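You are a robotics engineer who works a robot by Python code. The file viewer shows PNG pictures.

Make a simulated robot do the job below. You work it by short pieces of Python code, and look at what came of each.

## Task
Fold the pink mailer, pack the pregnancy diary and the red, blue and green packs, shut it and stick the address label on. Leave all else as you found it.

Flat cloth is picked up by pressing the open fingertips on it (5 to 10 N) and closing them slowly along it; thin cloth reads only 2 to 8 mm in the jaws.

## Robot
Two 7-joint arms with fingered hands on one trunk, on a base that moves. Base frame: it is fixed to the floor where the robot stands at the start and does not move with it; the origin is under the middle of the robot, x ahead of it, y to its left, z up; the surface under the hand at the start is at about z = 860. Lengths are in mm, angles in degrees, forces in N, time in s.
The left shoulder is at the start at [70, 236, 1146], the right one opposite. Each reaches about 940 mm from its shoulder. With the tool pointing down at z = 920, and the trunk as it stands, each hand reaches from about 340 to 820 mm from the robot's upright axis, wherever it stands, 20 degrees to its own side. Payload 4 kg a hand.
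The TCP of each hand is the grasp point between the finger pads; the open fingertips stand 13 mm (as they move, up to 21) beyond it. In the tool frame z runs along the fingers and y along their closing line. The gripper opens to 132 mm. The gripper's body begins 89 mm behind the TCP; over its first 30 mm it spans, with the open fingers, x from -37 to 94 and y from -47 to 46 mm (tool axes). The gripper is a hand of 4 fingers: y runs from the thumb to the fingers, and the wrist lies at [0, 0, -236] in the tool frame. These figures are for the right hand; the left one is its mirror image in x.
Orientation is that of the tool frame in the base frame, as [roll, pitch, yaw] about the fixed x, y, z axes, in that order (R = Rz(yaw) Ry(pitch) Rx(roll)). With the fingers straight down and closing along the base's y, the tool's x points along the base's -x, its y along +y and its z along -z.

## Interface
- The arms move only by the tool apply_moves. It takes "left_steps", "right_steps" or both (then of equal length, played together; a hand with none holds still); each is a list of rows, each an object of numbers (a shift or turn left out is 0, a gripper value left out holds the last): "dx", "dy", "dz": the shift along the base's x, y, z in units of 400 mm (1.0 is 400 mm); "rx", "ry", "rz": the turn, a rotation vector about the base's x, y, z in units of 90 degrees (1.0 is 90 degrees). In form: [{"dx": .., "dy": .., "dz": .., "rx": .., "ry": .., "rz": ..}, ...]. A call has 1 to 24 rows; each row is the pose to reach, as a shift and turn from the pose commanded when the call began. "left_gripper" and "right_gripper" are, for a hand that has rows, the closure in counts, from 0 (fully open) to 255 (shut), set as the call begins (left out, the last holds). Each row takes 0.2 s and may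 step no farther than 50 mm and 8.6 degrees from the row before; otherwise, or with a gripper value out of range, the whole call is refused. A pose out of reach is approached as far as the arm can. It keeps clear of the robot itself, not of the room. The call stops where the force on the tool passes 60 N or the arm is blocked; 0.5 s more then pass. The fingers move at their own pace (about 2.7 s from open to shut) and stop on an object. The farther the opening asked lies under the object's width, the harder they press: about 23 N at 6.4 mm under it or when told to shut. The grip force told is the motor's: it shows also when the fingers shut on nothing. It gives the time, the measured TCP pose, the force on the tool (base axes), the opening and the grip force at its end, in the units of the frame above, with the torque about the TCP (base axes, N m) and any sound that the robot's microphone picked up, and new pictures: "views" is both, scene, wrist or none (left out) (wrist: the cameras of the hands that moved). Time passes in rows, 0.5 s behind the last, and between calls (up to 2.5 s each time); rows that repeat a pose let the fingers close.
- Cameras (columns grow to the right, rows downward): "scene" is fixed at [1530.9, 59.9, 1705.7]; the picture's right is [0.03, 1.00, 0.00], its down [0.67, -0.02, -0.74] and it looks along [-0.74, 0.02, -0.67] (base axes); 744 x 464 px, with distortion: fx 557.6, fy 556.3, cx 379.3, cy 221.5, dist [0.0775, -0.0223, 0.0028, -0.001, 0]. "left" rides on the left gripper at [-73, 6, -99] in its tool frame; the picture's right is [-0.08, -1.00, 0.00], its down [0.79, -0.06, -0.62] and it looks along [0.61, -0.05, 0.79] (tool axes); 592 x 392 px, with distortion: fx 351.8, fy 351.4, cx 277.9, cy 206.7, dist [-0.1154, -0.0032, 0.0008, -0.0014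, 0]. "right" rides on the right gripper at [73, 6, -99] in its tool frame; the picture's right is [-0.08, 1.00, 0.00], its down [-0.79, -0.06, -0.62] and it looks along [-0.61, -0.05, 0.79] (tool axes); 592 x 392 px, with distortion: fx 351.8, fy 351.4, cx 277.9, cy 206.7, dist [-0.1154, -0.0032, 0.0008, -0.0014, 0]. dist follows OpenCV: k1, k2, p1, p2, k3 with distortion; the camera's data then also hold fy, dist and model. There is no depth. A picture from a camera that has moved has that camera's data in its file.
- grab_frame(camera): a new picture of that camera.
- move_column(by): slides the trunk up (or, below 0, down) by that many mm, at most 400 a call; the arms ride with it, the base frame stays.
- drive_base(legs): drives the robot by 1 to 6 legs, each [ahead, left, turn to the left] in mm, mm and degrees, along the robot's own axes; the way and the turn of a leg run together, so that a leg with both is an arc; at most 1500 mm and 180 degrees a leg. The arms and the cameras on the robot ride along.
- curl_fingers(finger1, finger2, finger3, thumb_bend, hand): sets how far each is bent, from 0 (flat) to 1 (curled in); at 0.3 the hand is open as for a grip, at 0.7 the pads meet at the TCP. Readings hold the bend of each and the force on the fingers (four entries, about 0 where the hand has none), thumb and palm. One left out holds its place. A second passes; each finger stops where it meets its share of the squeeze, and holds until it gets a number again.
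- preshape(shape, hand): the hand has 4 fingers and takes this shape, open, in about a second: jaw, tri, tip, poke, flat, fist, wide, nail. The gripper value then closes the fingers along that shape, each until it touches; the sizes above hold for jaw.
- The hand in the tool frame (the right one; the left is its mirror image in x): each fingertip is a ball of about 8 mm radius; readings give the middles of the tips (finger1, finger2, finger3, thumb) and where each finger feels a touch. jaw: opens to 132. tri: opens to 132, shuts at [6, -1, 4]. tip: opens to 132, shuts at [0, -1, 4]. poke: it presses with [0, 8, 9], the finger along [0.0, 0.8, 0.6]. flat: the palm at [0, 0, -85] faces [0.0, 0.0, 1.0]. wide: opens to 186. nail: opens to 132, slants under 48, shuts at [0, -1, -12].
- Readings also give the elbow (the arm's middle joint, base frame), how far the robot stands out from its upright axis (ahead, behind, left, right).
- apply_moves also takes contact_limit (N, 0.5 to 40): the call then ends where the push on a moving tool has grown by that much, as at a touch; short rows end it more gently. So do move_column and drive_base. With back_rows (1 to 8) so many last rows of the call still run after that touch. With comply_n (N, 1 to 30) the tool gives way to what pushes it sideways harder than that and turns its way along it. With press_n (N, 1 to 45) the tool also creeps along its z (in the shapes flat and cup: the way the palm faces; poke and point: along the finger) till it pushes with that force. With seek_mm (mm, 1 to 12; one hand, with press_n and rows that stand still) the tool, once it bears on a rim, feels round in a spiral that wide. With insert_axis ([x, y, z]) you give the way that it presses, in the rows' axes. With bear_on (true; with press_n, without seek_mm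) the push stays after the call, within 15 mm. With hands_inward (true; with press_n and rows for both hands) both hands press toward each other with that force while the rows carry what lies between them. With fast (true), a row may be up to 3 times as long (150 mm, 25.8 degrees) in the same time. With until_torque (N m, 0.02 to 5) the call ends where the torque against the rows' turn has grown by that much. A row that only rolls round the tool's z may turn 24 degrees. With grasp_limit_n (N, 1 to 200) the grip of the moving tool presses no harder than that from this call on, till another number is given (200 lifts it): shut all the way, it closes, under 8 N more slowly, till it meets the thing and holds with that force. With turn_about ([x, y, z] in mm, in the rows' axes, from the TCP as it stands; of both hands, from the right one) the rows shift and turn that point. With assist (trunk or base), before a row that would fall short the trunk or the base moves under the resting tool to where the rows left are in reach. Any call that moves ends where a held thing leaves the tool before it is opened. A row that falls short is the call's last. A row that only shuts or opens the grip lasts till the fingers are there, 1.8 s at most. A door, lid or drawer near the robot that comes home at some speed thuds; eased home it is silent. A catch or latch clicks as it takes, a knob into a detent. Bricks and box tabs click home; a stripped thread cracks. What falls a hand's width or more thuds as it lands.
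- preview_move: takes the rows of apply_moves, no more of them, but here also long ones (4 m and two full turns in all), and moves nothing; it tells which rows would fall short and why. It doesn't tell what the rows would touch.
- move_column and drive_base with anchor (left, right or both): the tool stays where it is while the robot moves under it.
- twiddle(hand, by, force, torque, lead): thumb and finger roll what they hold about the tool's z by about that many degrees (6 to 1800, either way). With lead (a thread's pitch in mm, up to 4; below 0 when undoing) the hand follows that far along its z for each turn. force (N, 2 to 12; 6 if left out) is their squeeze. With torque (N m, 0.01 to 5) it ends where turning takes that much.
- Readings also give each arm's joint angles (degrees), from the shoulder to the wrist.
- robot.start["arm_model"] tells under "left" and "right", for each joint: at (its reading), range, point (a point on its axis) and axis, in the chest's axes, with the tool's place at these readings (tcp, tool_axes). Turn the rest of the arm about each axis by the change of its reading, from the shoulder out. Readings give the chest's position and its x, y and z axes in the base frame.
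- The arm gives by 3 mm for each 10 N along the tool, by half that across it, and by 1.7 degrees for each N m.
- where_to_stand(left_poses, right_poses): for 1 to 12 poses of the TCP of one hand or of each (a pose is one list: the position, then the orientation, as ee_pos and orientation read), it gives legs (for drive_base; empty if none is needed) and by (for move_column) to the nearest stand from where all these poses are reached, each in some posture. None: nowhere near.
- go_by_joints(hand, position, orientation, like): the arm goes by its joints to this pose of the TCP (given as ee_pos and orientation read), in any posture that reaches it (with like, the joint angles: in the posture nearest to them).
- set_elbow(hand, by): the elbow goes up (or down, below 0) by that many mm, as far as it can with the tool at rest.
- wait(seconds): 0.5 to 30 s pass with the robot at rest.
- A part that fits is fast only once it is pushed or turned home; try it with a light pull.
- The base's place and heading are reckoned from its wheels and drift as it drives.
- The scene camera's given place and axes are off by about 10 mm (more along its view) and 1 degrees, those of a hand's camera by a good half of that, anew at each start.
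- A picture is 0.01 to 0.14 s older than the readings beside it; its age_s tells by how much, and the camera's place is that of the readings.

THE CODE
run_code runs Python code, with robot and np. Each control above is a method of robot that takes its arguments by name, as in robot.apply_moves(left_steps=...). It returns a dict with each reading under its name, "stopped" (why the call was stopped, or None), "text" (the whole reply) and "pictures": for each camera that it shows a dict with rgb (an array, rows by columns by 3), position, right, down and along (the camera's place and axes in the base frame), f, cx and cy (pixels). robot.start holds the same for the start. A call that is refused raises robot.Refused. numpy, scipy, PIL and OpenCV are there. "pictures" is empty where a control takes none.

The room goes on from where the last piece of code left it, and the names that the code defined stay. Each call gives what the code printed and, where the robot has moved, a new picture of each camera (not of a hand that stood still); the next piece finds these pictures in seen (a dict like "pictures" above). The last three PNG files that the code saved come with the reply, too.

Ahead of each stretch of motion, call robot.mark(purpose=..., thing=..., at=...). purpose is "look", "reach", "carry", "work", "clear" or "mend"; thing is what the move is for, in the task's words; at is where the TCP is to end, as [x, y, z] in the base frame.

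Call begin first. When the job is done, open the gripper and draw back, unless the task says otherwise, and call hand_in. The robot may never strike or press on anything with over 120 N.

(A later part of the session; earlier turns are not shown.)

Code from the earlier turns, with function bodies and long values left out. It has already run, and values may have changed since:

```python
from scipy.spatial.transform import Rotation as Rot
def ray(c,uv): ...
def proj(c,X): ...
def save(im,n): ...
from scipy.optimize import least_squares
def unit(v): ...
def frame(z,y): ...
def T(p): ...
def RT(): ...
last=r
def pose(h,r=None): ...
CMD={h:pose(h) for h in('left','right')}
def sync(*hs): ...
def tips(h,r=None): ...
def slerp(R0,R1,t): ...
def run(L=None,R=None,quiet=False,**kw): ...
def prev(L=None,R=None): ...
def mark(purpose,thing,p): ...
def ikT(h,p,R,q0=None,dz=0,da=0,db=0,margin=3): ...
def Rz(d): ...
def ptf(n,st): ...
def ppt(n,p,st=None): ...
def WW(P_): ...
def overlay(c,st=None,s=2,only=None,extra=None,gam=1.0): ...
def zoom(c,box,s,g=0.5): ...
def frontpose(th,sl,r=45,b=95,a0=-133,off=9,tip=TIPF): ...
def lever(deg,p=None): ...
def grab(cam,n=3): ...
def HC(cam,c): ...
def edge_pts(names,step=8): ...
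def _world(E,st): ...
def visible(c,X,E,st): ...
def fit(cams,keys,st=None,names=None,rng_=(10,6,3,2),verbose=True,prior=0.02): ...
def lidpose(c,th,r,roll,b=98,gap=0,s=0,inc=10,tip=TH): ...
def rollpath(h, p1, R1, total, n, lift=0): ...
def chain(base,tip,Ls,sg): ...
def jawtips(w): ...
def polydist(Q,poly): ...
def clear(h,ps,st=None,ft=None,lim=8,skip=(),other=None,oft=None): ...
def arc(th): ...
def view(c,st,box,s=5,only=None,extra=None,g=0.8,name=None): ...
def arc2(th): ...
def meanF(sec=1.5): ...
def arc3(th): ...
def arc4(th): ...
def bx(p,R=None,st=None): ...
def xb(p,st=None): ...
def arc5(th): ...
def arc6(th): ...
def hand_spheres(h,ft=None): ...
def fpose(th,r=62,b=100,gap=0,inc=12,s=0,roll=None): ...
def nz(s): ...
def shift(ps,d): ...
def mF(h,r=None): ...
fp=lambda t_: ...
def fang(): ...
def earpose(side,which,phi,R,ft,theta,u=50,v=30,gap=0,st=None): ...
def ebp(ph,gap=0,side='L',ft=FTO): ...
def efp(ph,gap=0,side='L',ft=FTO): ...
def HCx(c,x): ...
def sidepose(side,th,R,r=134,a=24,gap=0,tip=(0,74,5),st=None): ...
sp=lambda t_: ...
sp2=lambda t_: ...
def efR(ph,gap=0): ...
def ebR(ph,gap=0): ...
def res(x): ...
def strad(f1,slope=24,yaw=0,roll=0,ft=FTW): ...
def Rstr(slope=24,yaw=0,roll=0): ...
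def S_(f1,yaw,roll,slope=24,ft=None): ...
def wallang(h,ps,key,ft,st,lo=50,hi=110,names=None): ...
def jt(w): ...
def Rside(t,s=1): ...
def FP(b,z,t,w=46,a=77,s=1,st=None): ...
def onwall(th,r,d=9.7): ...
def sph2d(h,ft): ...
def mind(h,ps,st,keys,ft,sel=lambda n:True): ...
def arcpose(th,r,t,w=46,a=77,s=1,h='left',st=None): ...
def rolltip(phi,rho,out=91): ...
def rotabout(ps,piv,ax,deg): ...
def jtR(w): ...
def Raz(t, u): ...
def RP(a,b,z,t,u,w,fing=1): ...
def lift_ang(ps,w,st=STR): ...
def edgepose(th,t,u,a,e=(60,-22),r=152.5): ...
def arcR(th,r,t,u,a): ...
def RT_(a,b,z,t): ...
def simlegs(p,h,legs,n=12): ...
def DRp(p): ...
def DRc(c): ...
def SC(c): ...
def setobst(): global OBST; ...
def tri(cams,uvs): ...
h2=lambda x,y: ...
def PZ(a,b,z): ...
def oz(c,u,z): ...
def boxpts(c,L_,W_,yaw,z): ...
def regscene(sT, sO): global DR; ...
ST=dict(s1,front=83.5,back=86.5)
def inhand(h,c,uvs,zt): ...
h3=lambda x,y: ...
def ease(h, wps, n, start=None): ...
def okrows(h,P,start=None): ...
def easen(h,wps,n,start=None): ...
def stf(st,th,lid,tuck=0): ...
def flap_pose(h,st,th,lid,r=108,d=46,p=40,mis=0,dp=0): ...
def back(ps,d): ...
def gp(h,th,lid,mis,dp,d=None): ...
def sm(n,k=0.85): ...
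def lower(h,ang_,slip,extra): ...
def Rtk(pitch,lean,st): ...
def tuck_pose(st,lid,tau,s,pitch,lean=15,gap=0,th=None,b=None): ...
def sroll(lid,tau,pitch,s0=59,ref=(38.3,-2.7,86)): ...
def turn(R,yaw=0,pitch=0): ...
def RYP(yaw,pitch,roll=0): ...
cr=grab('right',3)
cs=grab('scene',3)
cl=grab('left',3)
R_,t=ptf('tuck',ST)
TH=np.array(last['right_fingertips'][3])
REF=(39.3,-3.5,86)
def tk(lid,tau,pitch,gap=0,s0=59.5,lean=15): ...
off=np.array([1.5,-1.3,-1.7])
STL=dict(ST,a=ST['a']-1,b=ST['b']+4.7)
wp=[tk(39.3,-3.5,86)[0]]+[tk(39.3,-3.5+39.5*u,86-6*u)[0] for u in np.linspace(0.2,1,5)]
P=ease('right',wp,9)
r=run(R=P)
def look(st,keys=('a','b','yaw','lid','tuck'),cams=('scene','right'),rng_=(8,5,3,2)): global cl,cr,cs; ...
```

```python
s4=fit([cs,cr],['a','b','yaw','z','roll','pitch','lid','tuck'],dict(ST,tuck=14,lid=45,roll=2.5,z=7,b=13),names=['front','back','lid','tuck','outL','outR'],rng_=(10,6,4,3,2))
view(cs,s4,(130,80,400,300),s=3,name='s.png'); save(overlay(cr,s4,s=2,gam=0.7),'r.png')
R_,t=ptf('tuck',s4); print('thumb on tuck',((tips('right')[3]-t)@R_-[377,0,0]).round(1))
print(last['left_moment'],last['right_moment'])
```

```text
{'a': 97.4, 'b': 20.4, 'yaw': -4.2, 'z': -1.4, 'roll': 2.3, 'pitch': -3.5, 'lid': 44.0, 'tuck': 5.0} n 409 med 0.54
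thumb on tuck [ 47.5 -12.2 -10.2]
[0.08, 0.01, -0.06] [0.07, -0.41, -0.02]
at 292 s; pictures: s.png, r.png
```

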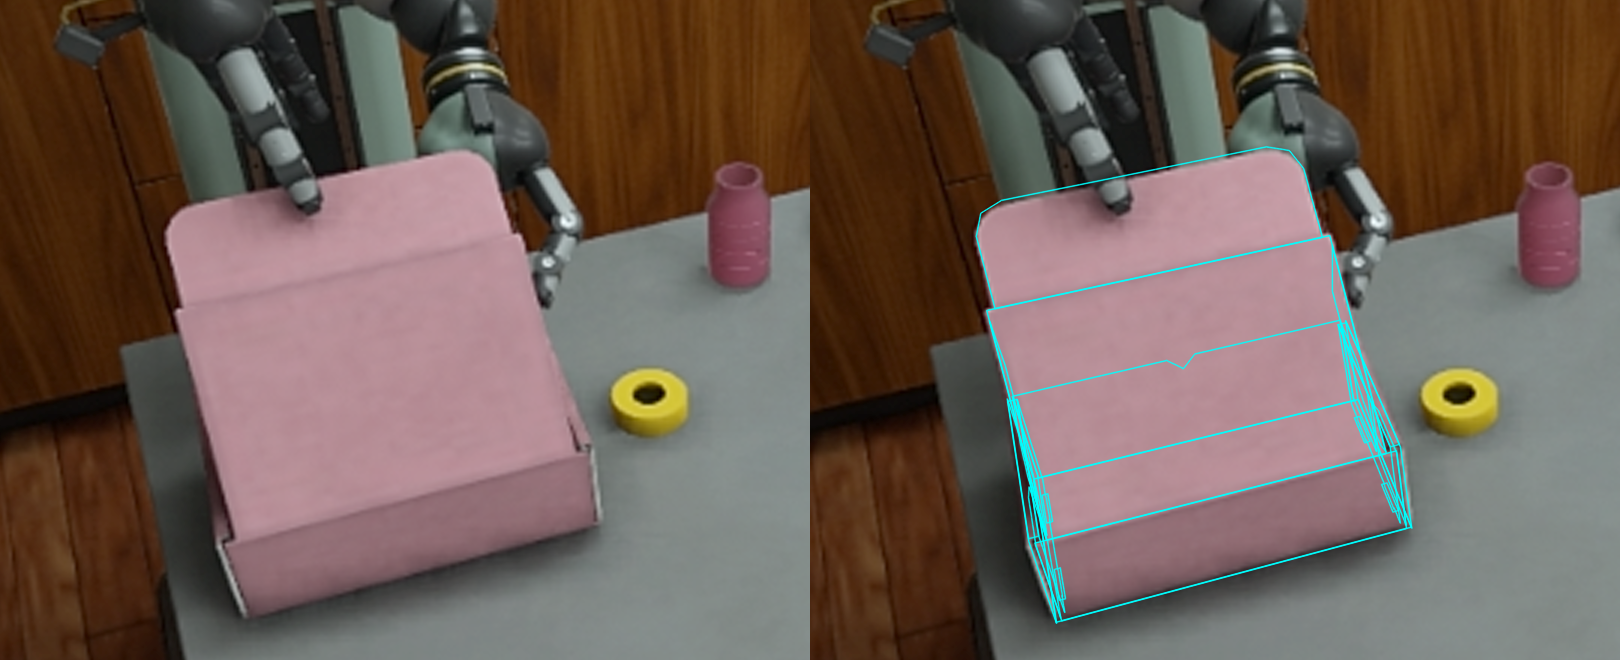

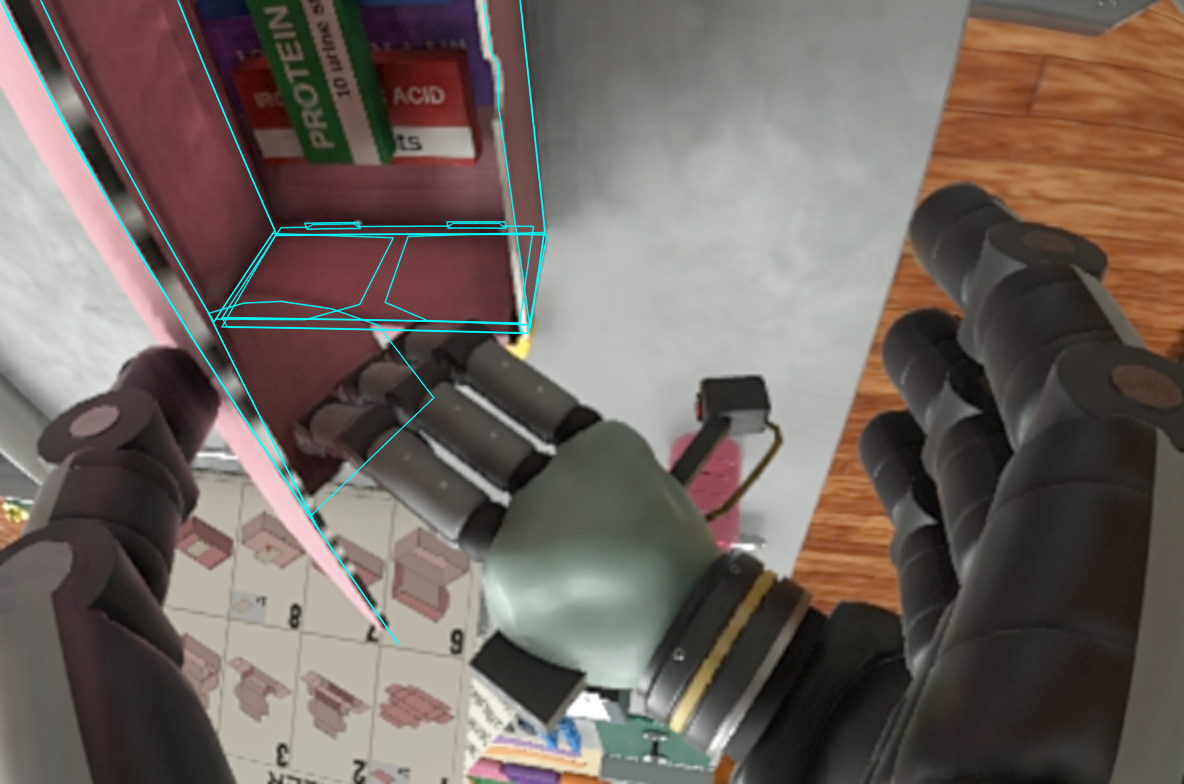

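```python
cl=grab('left',3)
save(zoom(cl,(0,0,592,392),2,0.55),'l.png'); save(zoom(cr,(0,0,330,330),4,0.55),'r.png'); save(zoom(cs,(170,110,350,300),7,0.8),'s.png')
```

```text
at 292 s; pictures: l.png, r.png, s.png
```

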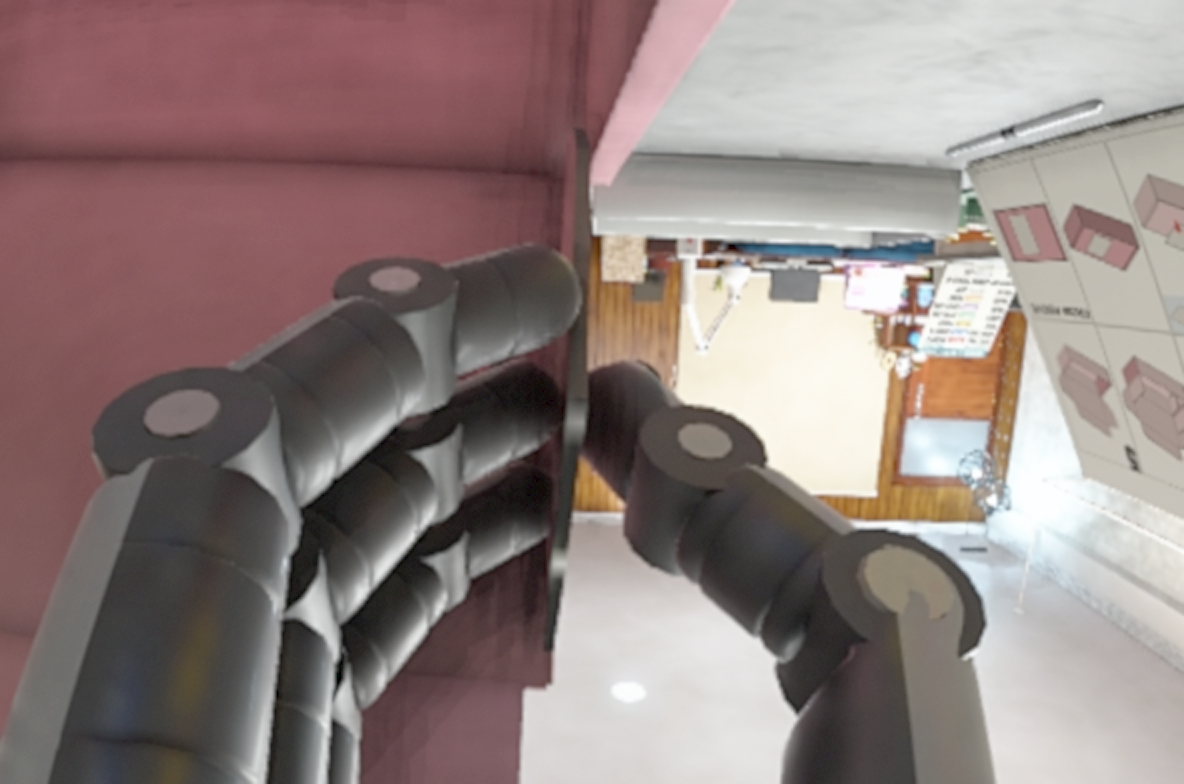

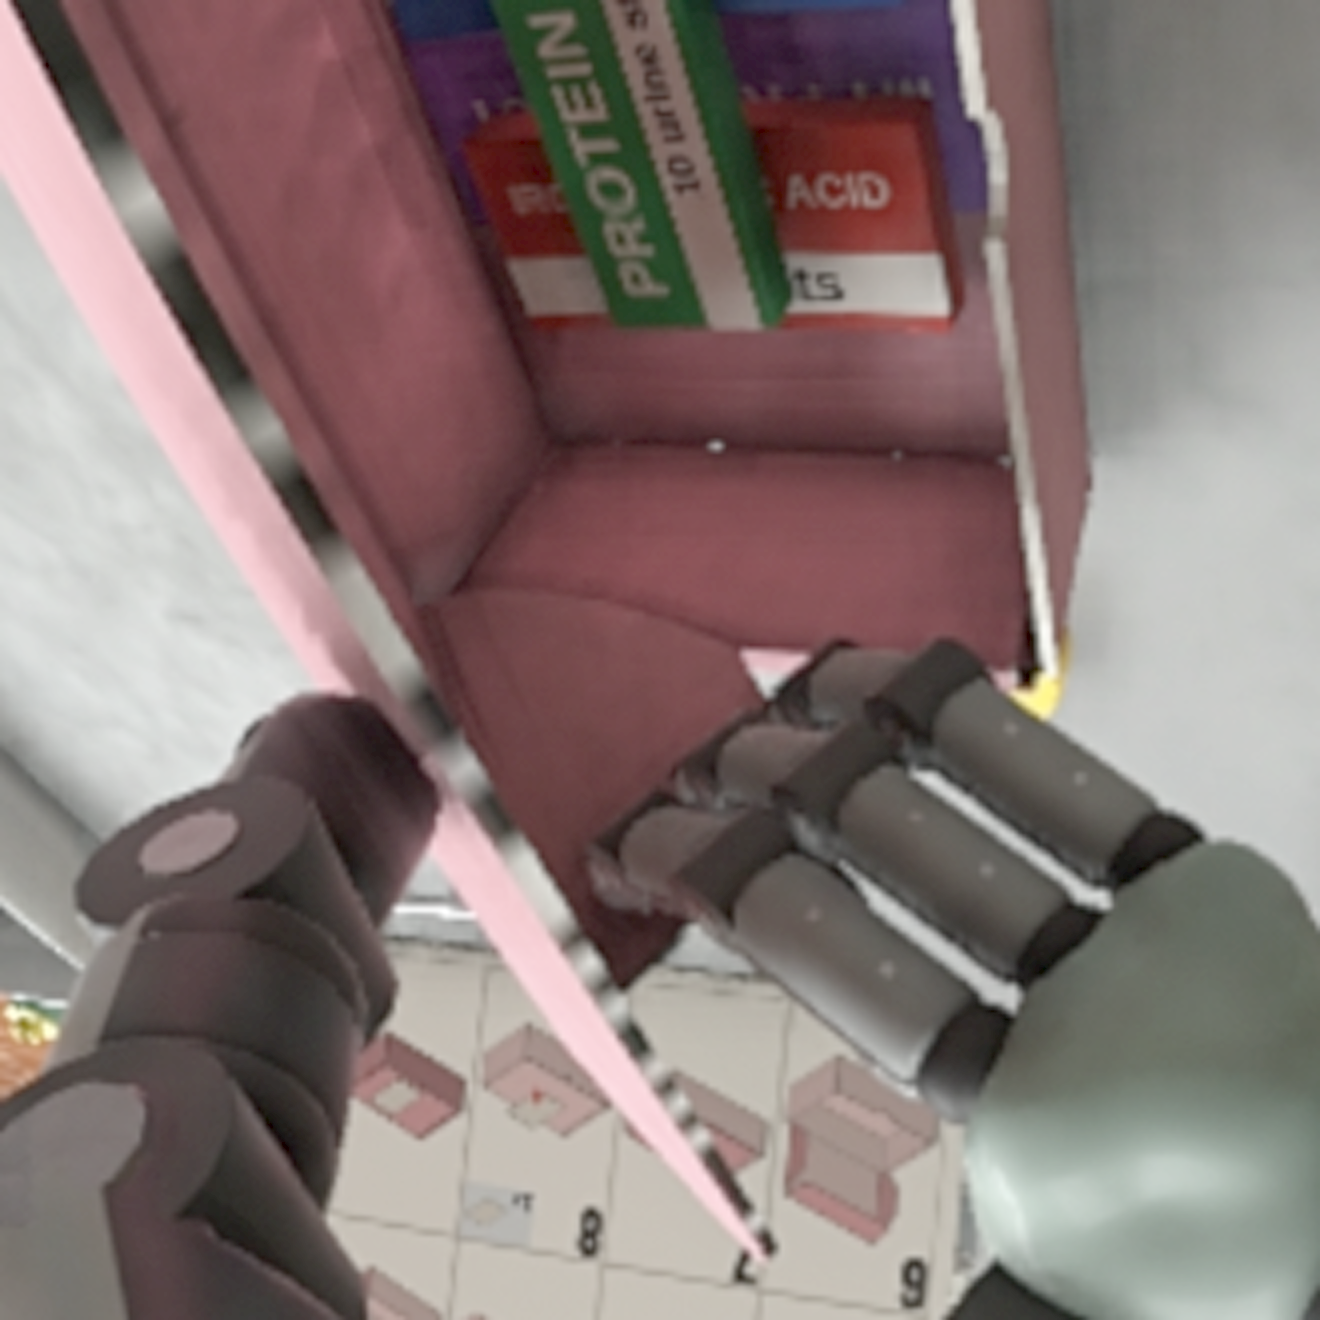

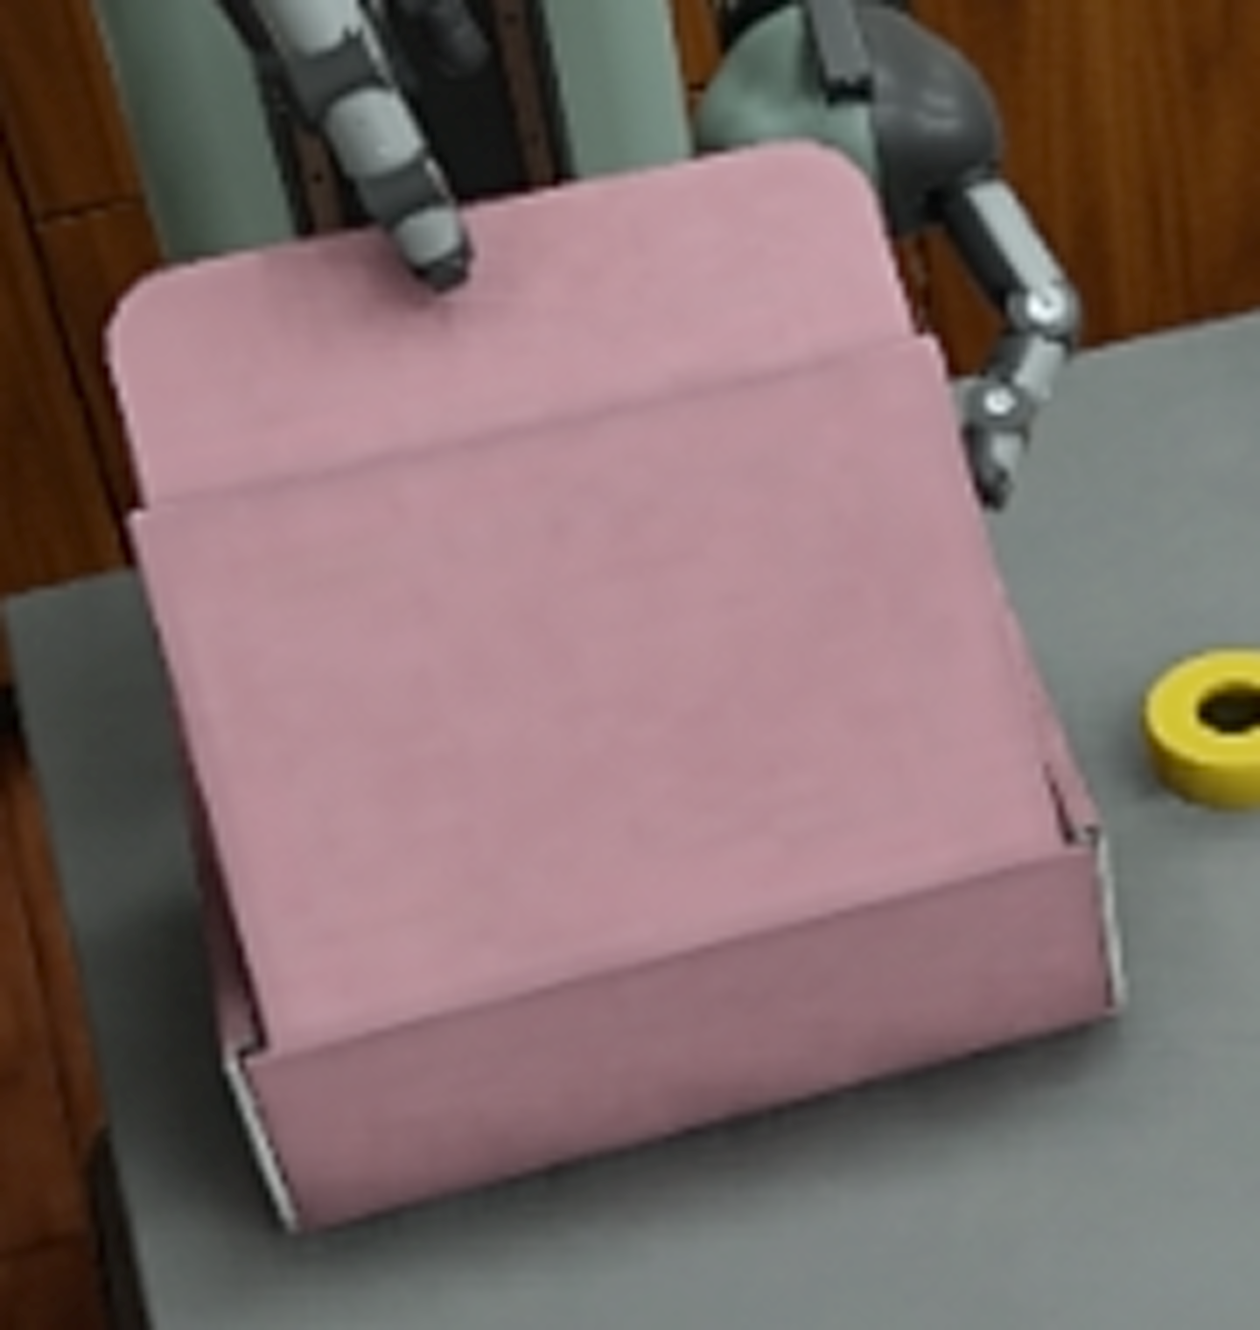

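```python
def upx(x,y,s,o=(0,0)): return np.array([o[0]+(x+0.5)/s-0.5,o[1]+(y+0.5)/s-0.5])
def pfit(st,keys,pts,lines,prior={},ground=True):
    def res(x):
        s=dict(st); s.update(zip(keys,x)); o=[]
        for c,off,n,p,u in pts: o+=list(proj(c,WW(ppt(n,np.array([p],float),s)+off))[0]-u)
        for c,off,n,p,u in lines:
            Q=proj(c,WW(ppt(n,np.array([[p[0],y,p[1]] for y in np.linspace(-125,125,101)],float),s)+off)); Q=Q[Q[:,0]>-900]
            i=min(np.linalg.norm(Q-u,axis=1).argmin(),len(Q)-2); tv=unit(Q[i+1]-Q[i]); o.append(tv[0]*(u-Q[i])[1]-tv[1]*(u-Q[i])[0])
        if ground: o.append(2*(ppt('base',np.array([[0,-120,0],[153,-120,0],[0,120,0],[153,120,0]],float),s)[:,2].min()-2.5))
        for k,(m,sg) in prior.items(): o.append((s[k]-m)/sg)
        return np.array(o)
    sol=least_squares(res,[st.get(k,0.) for k in keys],loss='soft_l1'); s=dict(st); s.update(zip(keys,map(float,sol.x)))
    print({k:round(s[k],1) for k in keys},sol.fun.round(1)); return s
Z=np.zeros(3); OL=np.array([-1,4.7,0]); so=(170,110)
pts=[(cs,Z,'back',(153.5,-117,-1.5),upx(305,1228,7,so)),(cs,Z,'back',(153.5,117,-1.5),upx(1112,1012,7,so)),(cs,Z,'back',(227.5,-117,-1.5),upx(245,1066,7,so)),(cs,Z,'back',(227.5,117,-1.5),upx(1096,848,7,so)),
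(cs,Z,'lid',(377,-110,-1.5),upx(130,513,7,so)),(cs,Z,'lid',(377,110,-1.5),upx(938,335,7,so)),
(cr,Z,'base',(152,112.7,1.5),upx(553,447,4)),(cr,Z,'front',(-74,117,0),upx(1050,675,4)),(cr,Z,'front',(-74,10,0),upx(995,243,4)),(cr,Z,'front',(-74,-10,0),upx(975,115,4)),
(cl,OL,'lid',(377,110,0),upx(551,686,2))]
lines=[(cs,Z,'tuck',(444.5,-1.5),upx(175,265,7,so)),(cs,Z,'tuck',(444.5,-1.5),upx(780,141,7,so))]+[(cr,Z,'tuck',(444.5,0),upx(*u,4)) for u in[(45,0),(372,615),(700,1140)]]+[(cr,Z,'tuck',(377,-1.5),upx(*u,4)) for u in[(0,140),(300,660),(560,1035)]]+[(cl,OL,'lid',(227.5,1.5),upx(*u,2)) for u in[(0,160),(300,162),(550,176)]]
s5=pfit(dict(ST,tuck=12,lid=45,roll=2,z=6,pitch=0),['a','b','yaw','z','roll','pitch','back','front','lid','tuck'],pts,lines,prior={'back':(87,2),'front':(88,2)})
view(cs,s5,(130,80,400,300),s=3,name='s.png'); save(overlay(cr,s5,s=2,gam=0.7),'r.png')
R_,t=ptf('tuck',s5); print('thumb on tuck',((tips('right')[3]-t)@R_-[377,0,0]).round(1))
print(ppt('base',np.array([[0,-120,0],[153,-120,0],[0,120,0],[153,120,0]],float),s5).round(1))
```

```text
Traceback (most recent call last):
  File "code179", line 20, in <module>
    s5=pfit(dict(ST,tuck=12,lid=45,roll=2,z=6,pitch=0),['a','b','yaw','z','roll','pitch','back','front','lid','tuck'],pts,lines,prior={'back':(87,2),'front':(88,2)})
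  File "code179", line 12, in pfit
    sol=least_squares(res,[st.get(k,0.) for k in keys],loss='soft_l1'); s=dict(st); s.update(zip(keys,map(float,sol.x)))
  File "code179", line 8, in res
    i=min(np.linalg.norm(Q-u,axis=1).argmin(),len(Q)-2); tv=unit(Q[i+1]-Q[i]); o.append(tv[0]*(u-Q[i])[1]-tv[1]*(u-Q[i])[0])
          ~~~~~~~~~~~~~~~~~~~~~~~~~~~~~~~~~^^
ValueError: attempt to get argmin of an empty sequence
at 292 s; pictures: none, as the robot has not moved
```

```python
def pfit(st,keys,pts,lines,prior={},ground=True):
    PR=[(T(c['position'])-off,unit(RT().T@ray(c,u)[0]),n,np.array([p],float),c['f']) for c,off,n,p,u in pts]
    LR=[(T(c['position'])-off,unit(RT().T@ray(c,u)[0]),n,np.array([[p[0],0,p[1]],[p[0],1,p[1]]],float),c['f']) for c,off,n,p,u in lines]
    def res(x):
        s=dict(st); s.update(zip(keys,x)); o=[]
        for c0,d,n,p,f in PR:
            v=ppt(n,p,s)[0]-c0; e1=unit(np.cross(d,[0,0,1.])); e2=np.cross(d,e1); o+=[f*(v@e1)/np.linalg.norm(v),f*(v@e2)/np.linalg.norm(v)]
        for c0,d,n,p,f in LR:
            Q=ppt(n,p,s); nn=unit(np.cross(Q[0]-c0,Q[1]-Q[0])); o.append(f*(d@nn))
        if ground: o.append(2*(ppt('base',np.array([[0,-120,0],[153,-120,0],[0,120,0],[153,120,0]],float),s)[:,2].min()-2.5))
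        for k,(m,sg) in prior.items(): o.append((s[k]-m)/sg)
        return np.array(o)
    sol=least_squares(res,[st.get(k,0.) for k in keys],loss='soft_l1'); s=dict(st); s.update(zip(keys,map(float,sol.x)))
    print({k:round(s[k],1) for k in keys},sol.fun.round(1)); return s
s5=pfit(dict(ST,tuck=12,lid=45,roll=2,z=6,pitch=0),['a','b','yaw','z','roll','pitch','back','front','lid','tuck'],pts,lines,prior={'back':(87,2),'front':(88,2)})
view(cs,s5,(130,80,400,300),s=3,name='s.png'); save(overlay(cr,s5,s=2,gam=0.7),'r.png')
R_,t=ptf('tuck',s5); print('thumb on tuck',((tips('right')[3]-t)@R_-[377,0,0]).round(1))
print(ppt('base',np.array([[0,-120,0],[153,-120,0],[0,120,0],[153,120,0]],float),s5).round(1))
```

```text
{'a': 168.2, 'b': 207.2, 'yaw': -91.8, 'z': 226.3, 'roll': 0.6, 'pitch': 67.4, 'back': 92.2, 'front': 54.0, 'lid': 77.9, 'tuck': 52.9} [ 113.   332.5   11.6  384.5   87.6  326.1  -21.2  380.1  103.2  278.4   10.   328.9   -0.2  175.   153.2   -0.1   -0.2    0.4  -51.2    0.5    1.7 -183.
    0.3  -87.5    1.     0.2   -0.4  -12.5  -28.1  -37.    -0.1   -0.8   -1.3  164.1    2.6  -17. ]
thumb on tuck [-125.6  -45.5   -8.3]
[[ 48.3 212.1 225.8]
 [ 46.5 153.4  84.6]
 [288.1 202.4 226.8]
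 [286.3 143.6  85.5]]
at 292 s; pictures: s.png, r.png
```

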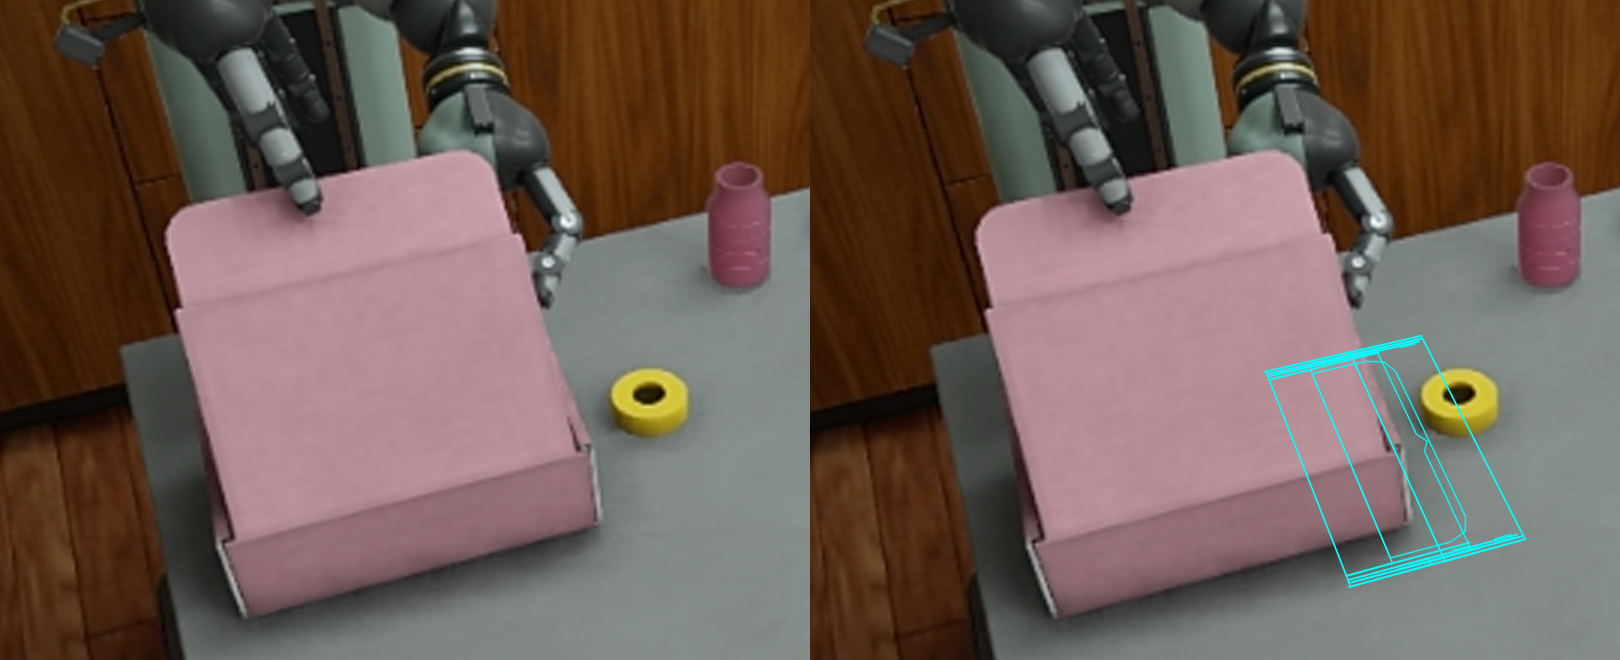

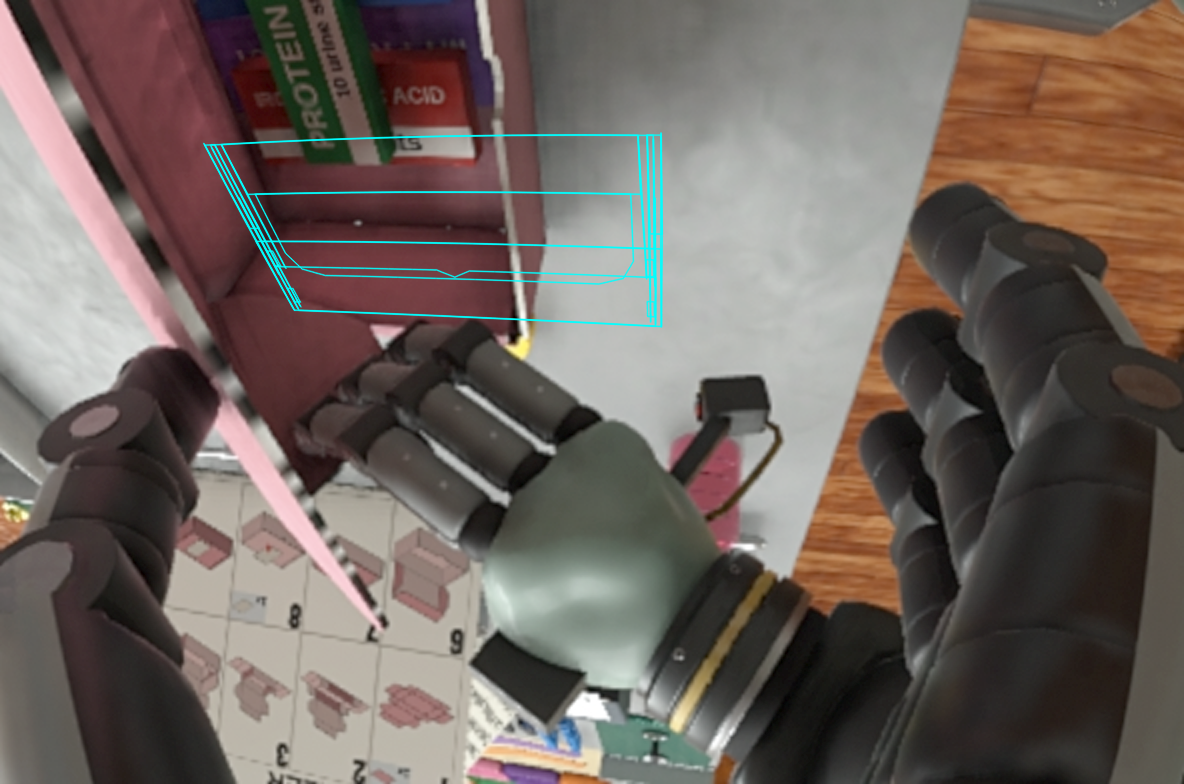

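```python
Z=np.array([0,0,1.]); print(RT(),pose('right')[0],pose('right')[1].round(2))
s5=pfit(dict(ST,tuck=12,lid=45,roll=2,z=6,pitch=0),['a','b','yaw','z','roll','pitch','back','front','lid','tuck'],pts,lines,prior={'back':(87,2),'front':(88,2)})
view(cs,s5,(130,80,400,300),s=3,name='s.png'); save(overlay(cr,s5,s=2,gam=0.7),'r.png')
R_,t=ptf('tuck',s5); print('thumb on tuck',((tips('right')[3]-t)@R_-[377,0,0]).round(1))
print(ppt('base',np.array([[0,-120,0],[153,-120,0],[0,120,0],[153,120,0]],float),s5).round(1))
```

```text
[[ 0.9 -0.4  0. ]
 [ 0.4  0.9  0. ]
 [-0.   0.   1. ]] [ 43.3   2.3 216.8] [[-0.  -1.   0.2]
 [-1.   0.1  0.3]
 [-0.3 -0.2 -0.9]]
{'a': 92.2, 'b': 21.9, 'yaw': -5.0, 'z': 4.6, 'roll': 2.3, 'pitch': -0.0, 'back': 86.3, 'front': 88.1, 'lid': 45.1, 'tuck': 13.7} [-0.5  0.7 -0.9  2.2 -0.4  0.1 -1.3  1.7  0.   0.7 -0.1  1.9 -0.4  2.  -0.1 -1.1  1.1  1.  -1.4 -1.3 -0.3 -0.9 -0.1 -0.9 -0.   0.1 -0.3 -0.9  1.   0.4 -1.6
 -0.9  0.1 -5.6 -0.4  0. ]
thumb on tuck [ 50.1 -12.7  -9.8]
[[  81.7  -97.6   -0.3]
 [ 234.1 -111.    -0.3]
 [ 102.7  141.3    9.5]
 [ 255.1  127.9    9.5]]
at 292 s; pictures: s.png, r.png
```

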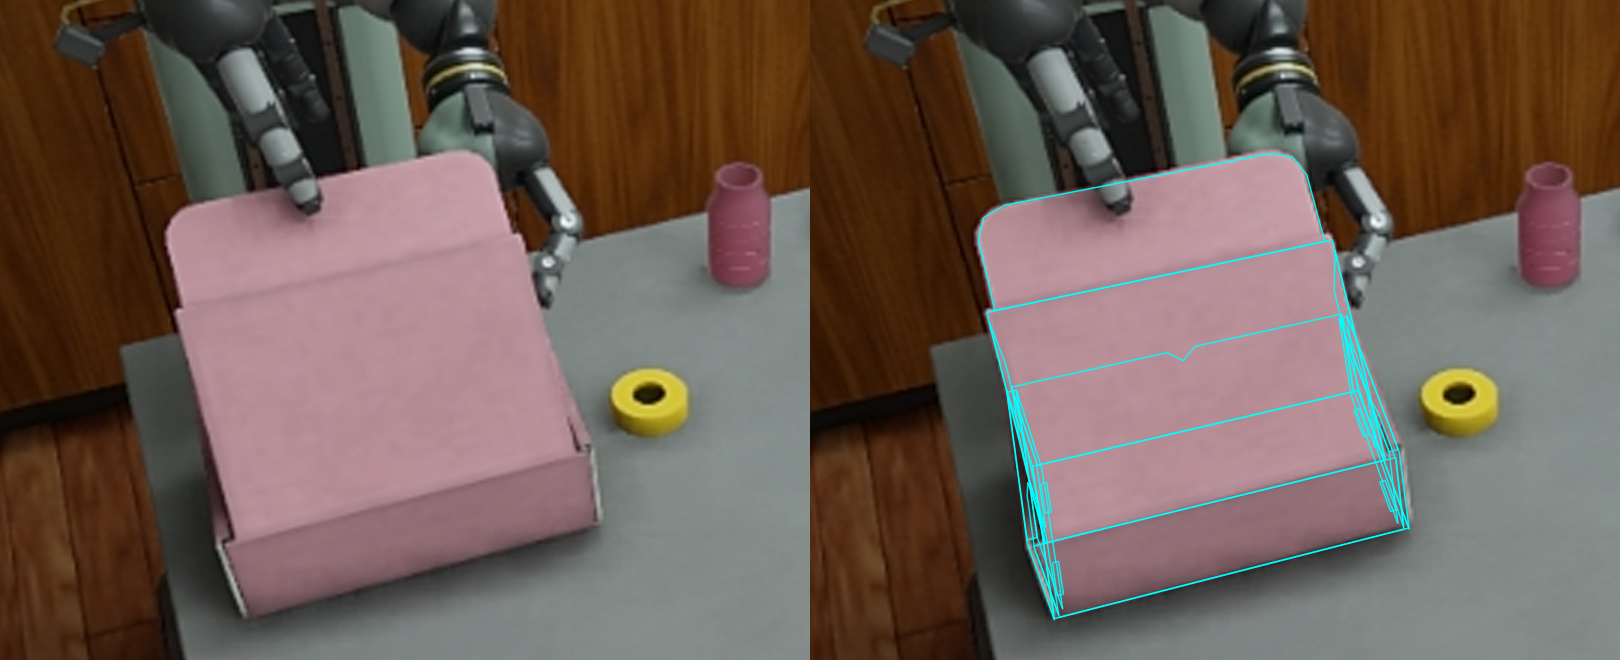

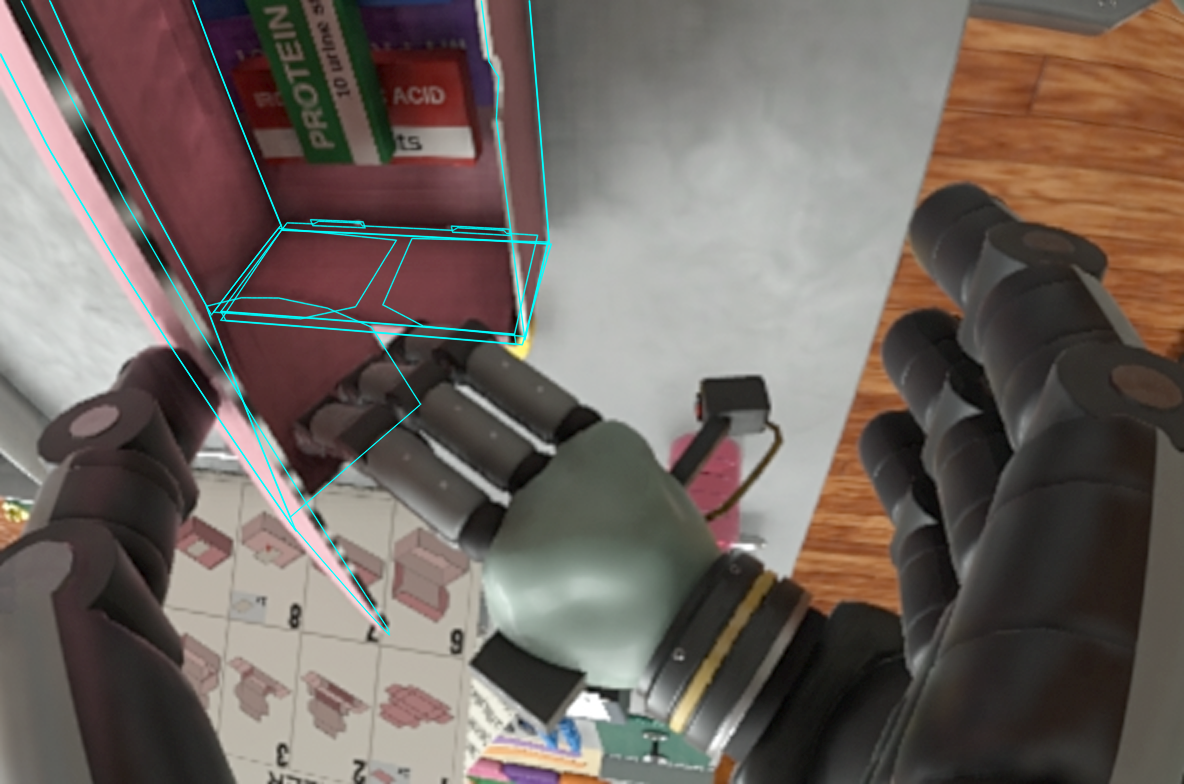

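```python
def end_pose(st,lid,tau,s,b,phi,tl,lead=0):
    s2=dict(st); s2.update(lid=lid,tuck=tau); R_,t=ptf('tuck',s2)
    sh,bh,ni=R_[:,0],R_[:,1],R_[:,2]   # along tuck, left, inner normal
    P_=t+R_@np.array([377+s,b,0]); f,tt=np.radians(phi),np.radians(tl)
    z0=-bh*np.cos(f)-sh*np.sin(f); z=z0*np.cos(tt)+ni*np.sin(tt); R=frame(z,-ni)
    R=Rot.from_rotvec(-bh*np.radians(lead)).as_matrix()@R
    return (P_-R@np.array([0,-1.5,4.]),R),s2
SF=dict(ST,a=92,b=19+4.7,yaw=-4,back=86.5,roll=0,pitch=0,z=2.5)
for s,b,phi,tl in [(27,92,15,18),(33,92,15,18),(38,92,15,18),(33,92,30,18),(38,90,30,20),(38,92,15,25)]:
    q=np.array([110,40,-110,110,-40,0,20.]); o=[]
    for tau in (5,40,60,70,80):
        ps,s2=end_pose(SF,45,tau,s,b,phi,tl); q,ep,er,pp_=ikT('left',*ps,q0=q)
        o.append((tau,round(ep),clear('left',ps,s2,jt(1),lim=8,skip=('tuck',))))
        if tau in(5,70): o.append((np.round(q).astype(int).tolist(),ps[1][:,2].round(2).tolist()))
    print(s,b,phi,tl,o)
```

```text
27 92 15 18 [(5, 0, 'lid/f3.tip:0.3'), ([80, 61, -90, 105, -32, 41, 104], [-0.1, -0.91, -0.39]), (40, 0, 'lid/f3.tip:0.3'), (60, 0, 'lid/f3.tip:0.3 dfL/thumb:6.1'), (70, 0, 'dfL/thumb:-0.0 lid/f3.tip:0.3'), ([67, 71, -97, 119, 1, 20, 43], [0.28, -0.94, -0.2]), (80, 0, 'dfL/thumb:-6.1 lid/f3.tip:0.3')]
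33 92 15 18 [(5, 0, 'lid/f3.tip:3.8'), ([81, 62, -90, 106, -32, 41, 105], [-0.1, -0.91, -0.39]), (40, 0, 'lid/f3.tip:3.8'), (60, 0, 'lid/f3.tip:3.8'), (70, 0, 'dfL/thumb:3.7 lid/f3.tip:3.8'), ([67, 72, -97, 120, 2, 20, 42], [0.28, -0.94, -0.2]), (80, 0, 'dfL/thumb:-3.4 lid/f3.tip:3.8')]
38 92 15 18 [(5, 0, 'lid/f3.tip:7.8'), ([81, 63, -90, 107, -31, 40, 105], [-0.1, -0.91, -0.39]), (40, 0, 'lid/f3.tip:7.8'), (60, 0, 'lid/f3.tip:7.8'), (70, 0, 'dfL/thumb:6.8 lid/f3.tip:7.8'), ([67, 72, -98, 121, 2, 19, 42], [0.28, -0.94, -0.2]), (80, 0, 'dfL/thumb:-1.1 lid/f3.tip:7.8')]
33 92 30 18 [(5, 0, 'lid/f3.tip:4.8'), ([89, 65, -94, 117, -34, 23, 116], [0.07, -0.83, -0.55]), (40, 0, 'lid/f3.tip:4.8'), (60, 0, 'lid/f3.tip:4.8'), (70, 0, 'lid/f3.tip:4.8 dfL/thumb:6.4'), ([64, 72, -105, 127, 19, 5, 41], [0.5, -0.86, -0.11]), (80, 0, 'dfL/thumb:-1.1 lid/f3.tip:4.8')]
38 90 30 20 [(5, 0, ''), ([90, 64, -93, 116, -36, 24, 116], [0.05, -0.82, -0.57]), (40, 0, ''), (60, 0, ''), (70, 0, ''), ([65, 73, -105, 128, 18, 2, 41], [0.5, -0.85, -0.15]), (80, 0, 'dfL/thumb:2.3')]
38 92 15 25 [(5, 0, 'lid/f3.tip:7.2'), ([86, 58, -91, 103, -41, 44, 103], [-0.18, -0.86, -0.47]), (40, 0, 'lid/f3.tip:7.2'), (60, 0, 'lid/f3.tip:7.2'), (70, 0, 'lid/f3.tip:7.2'), ([71, 73, -98, 125, -5, 12, 44], [0.31, -0.9, -0.31]), (80, 0, 'dfL/thumb:0.8 lid/f3.tip:7.2')]
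at 292 s; pictures: none, as the robot has not moved
```

```python
sync('right')
THB=np.array([0,-70.,4])
def thumb_pose(st,lid,tau,s,b,pitch,gap=0,lean=15):
    return tuck_pose(st,lid,tau,s,pitch,lean=lean,gap=gap,th=THB,b=b)[0]
SE=dict(ST,a=91.5,b=17,yaw=-3.2,back=86.7)
p,R=CMD['right']; R_,t=ptf('tuck',s5)
hov=thumb_pose(SE,40,4,61,25,84,gap=9)
wp=[(p-R_[:,2]*16,R),(hov[0]+[0,-22,2],slerp(R,hov[1],0.7)),hov]
P=ease('right',wp,8); print(p,[q[0].round(0) for q in P])
print(clear('right',hov,dict(SE,lid=40,tuck=4),None,lim=15,other=CMD['left'],oft=last['left_fingertips']))
pr_=prev(R=P)
if 'every row is in reach' in pr_['text']:
    mark('mend','tuck flap of the pink mailer',hov[0])
    r=run(R=P)
    s6=look(dict(SE,lid=40,tuck=4),rng_=(10,6,4,3,2))
```

```text
[ 43.3   2.3 216.8] [array([ 44.,   2., 219.]), array([ 48.,   2., 224.]), array([ 54.,   4., 233.]), array([ 60.,  13., 244.]), array([ 66.,  24., 253.]), array([ 66.,  36., 253.]), array([ 66.,  42., 252.]), array([ 66.,  44., 252.])]
tuck/thumb.tip:10.5 other/f3.tip:14.8
every row is in reach
right fingertips at the last pose, as now bent (base frame): [[494.0, -208.0, 1093.0], [487.0, -186.0, 1099.0], [480.0, -165.0, 1105.0], [620.0, -148.0, 1112.0]]
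t=294.2 stopped: None {'left_touch': [[-22.4, -0.3, 4.0], [-0.4, -1.9, 5.4], [22.5, -1.8, 4.1], [0.1, -4.9, 4.1]], "right joints allow a turn about the tool's z of": [160.0, -200.0]}
  L p [150.  121.2 140.3] z [0.88, -0.07, -0.47] y [-0.09, -1.0, -0.03] F [1.5 1.  1.5] w 0.9 g 8.1 ff [2.0, 0.6, 3.6, 0.0, 6.9, 0.0] q [118, -19, -146, 133, -85, -53, 163]
  R p [ 65.4  44.9 249.9] z [0.1, 0.24, -0.96] y [-0.99, 0.08, -0.08] F [ 0.2 -0.4 -0.7] w 120.4 g 0.0 ff [0.1, 0.0, 0.0, 0.0, 0.1, 0.0] q [130, 21, -111, 119, -52, 22, 14]
{'a': 88.0, 'b': 17.9, 'yaw': -4.3, 'lid': 39.1, 'tuck': 5.4} n 334 med 0.45
thumb on tuck [ 56.6  25.7 -17.5]
at 294 s; pictures: scene, right, s.png, r.png
```

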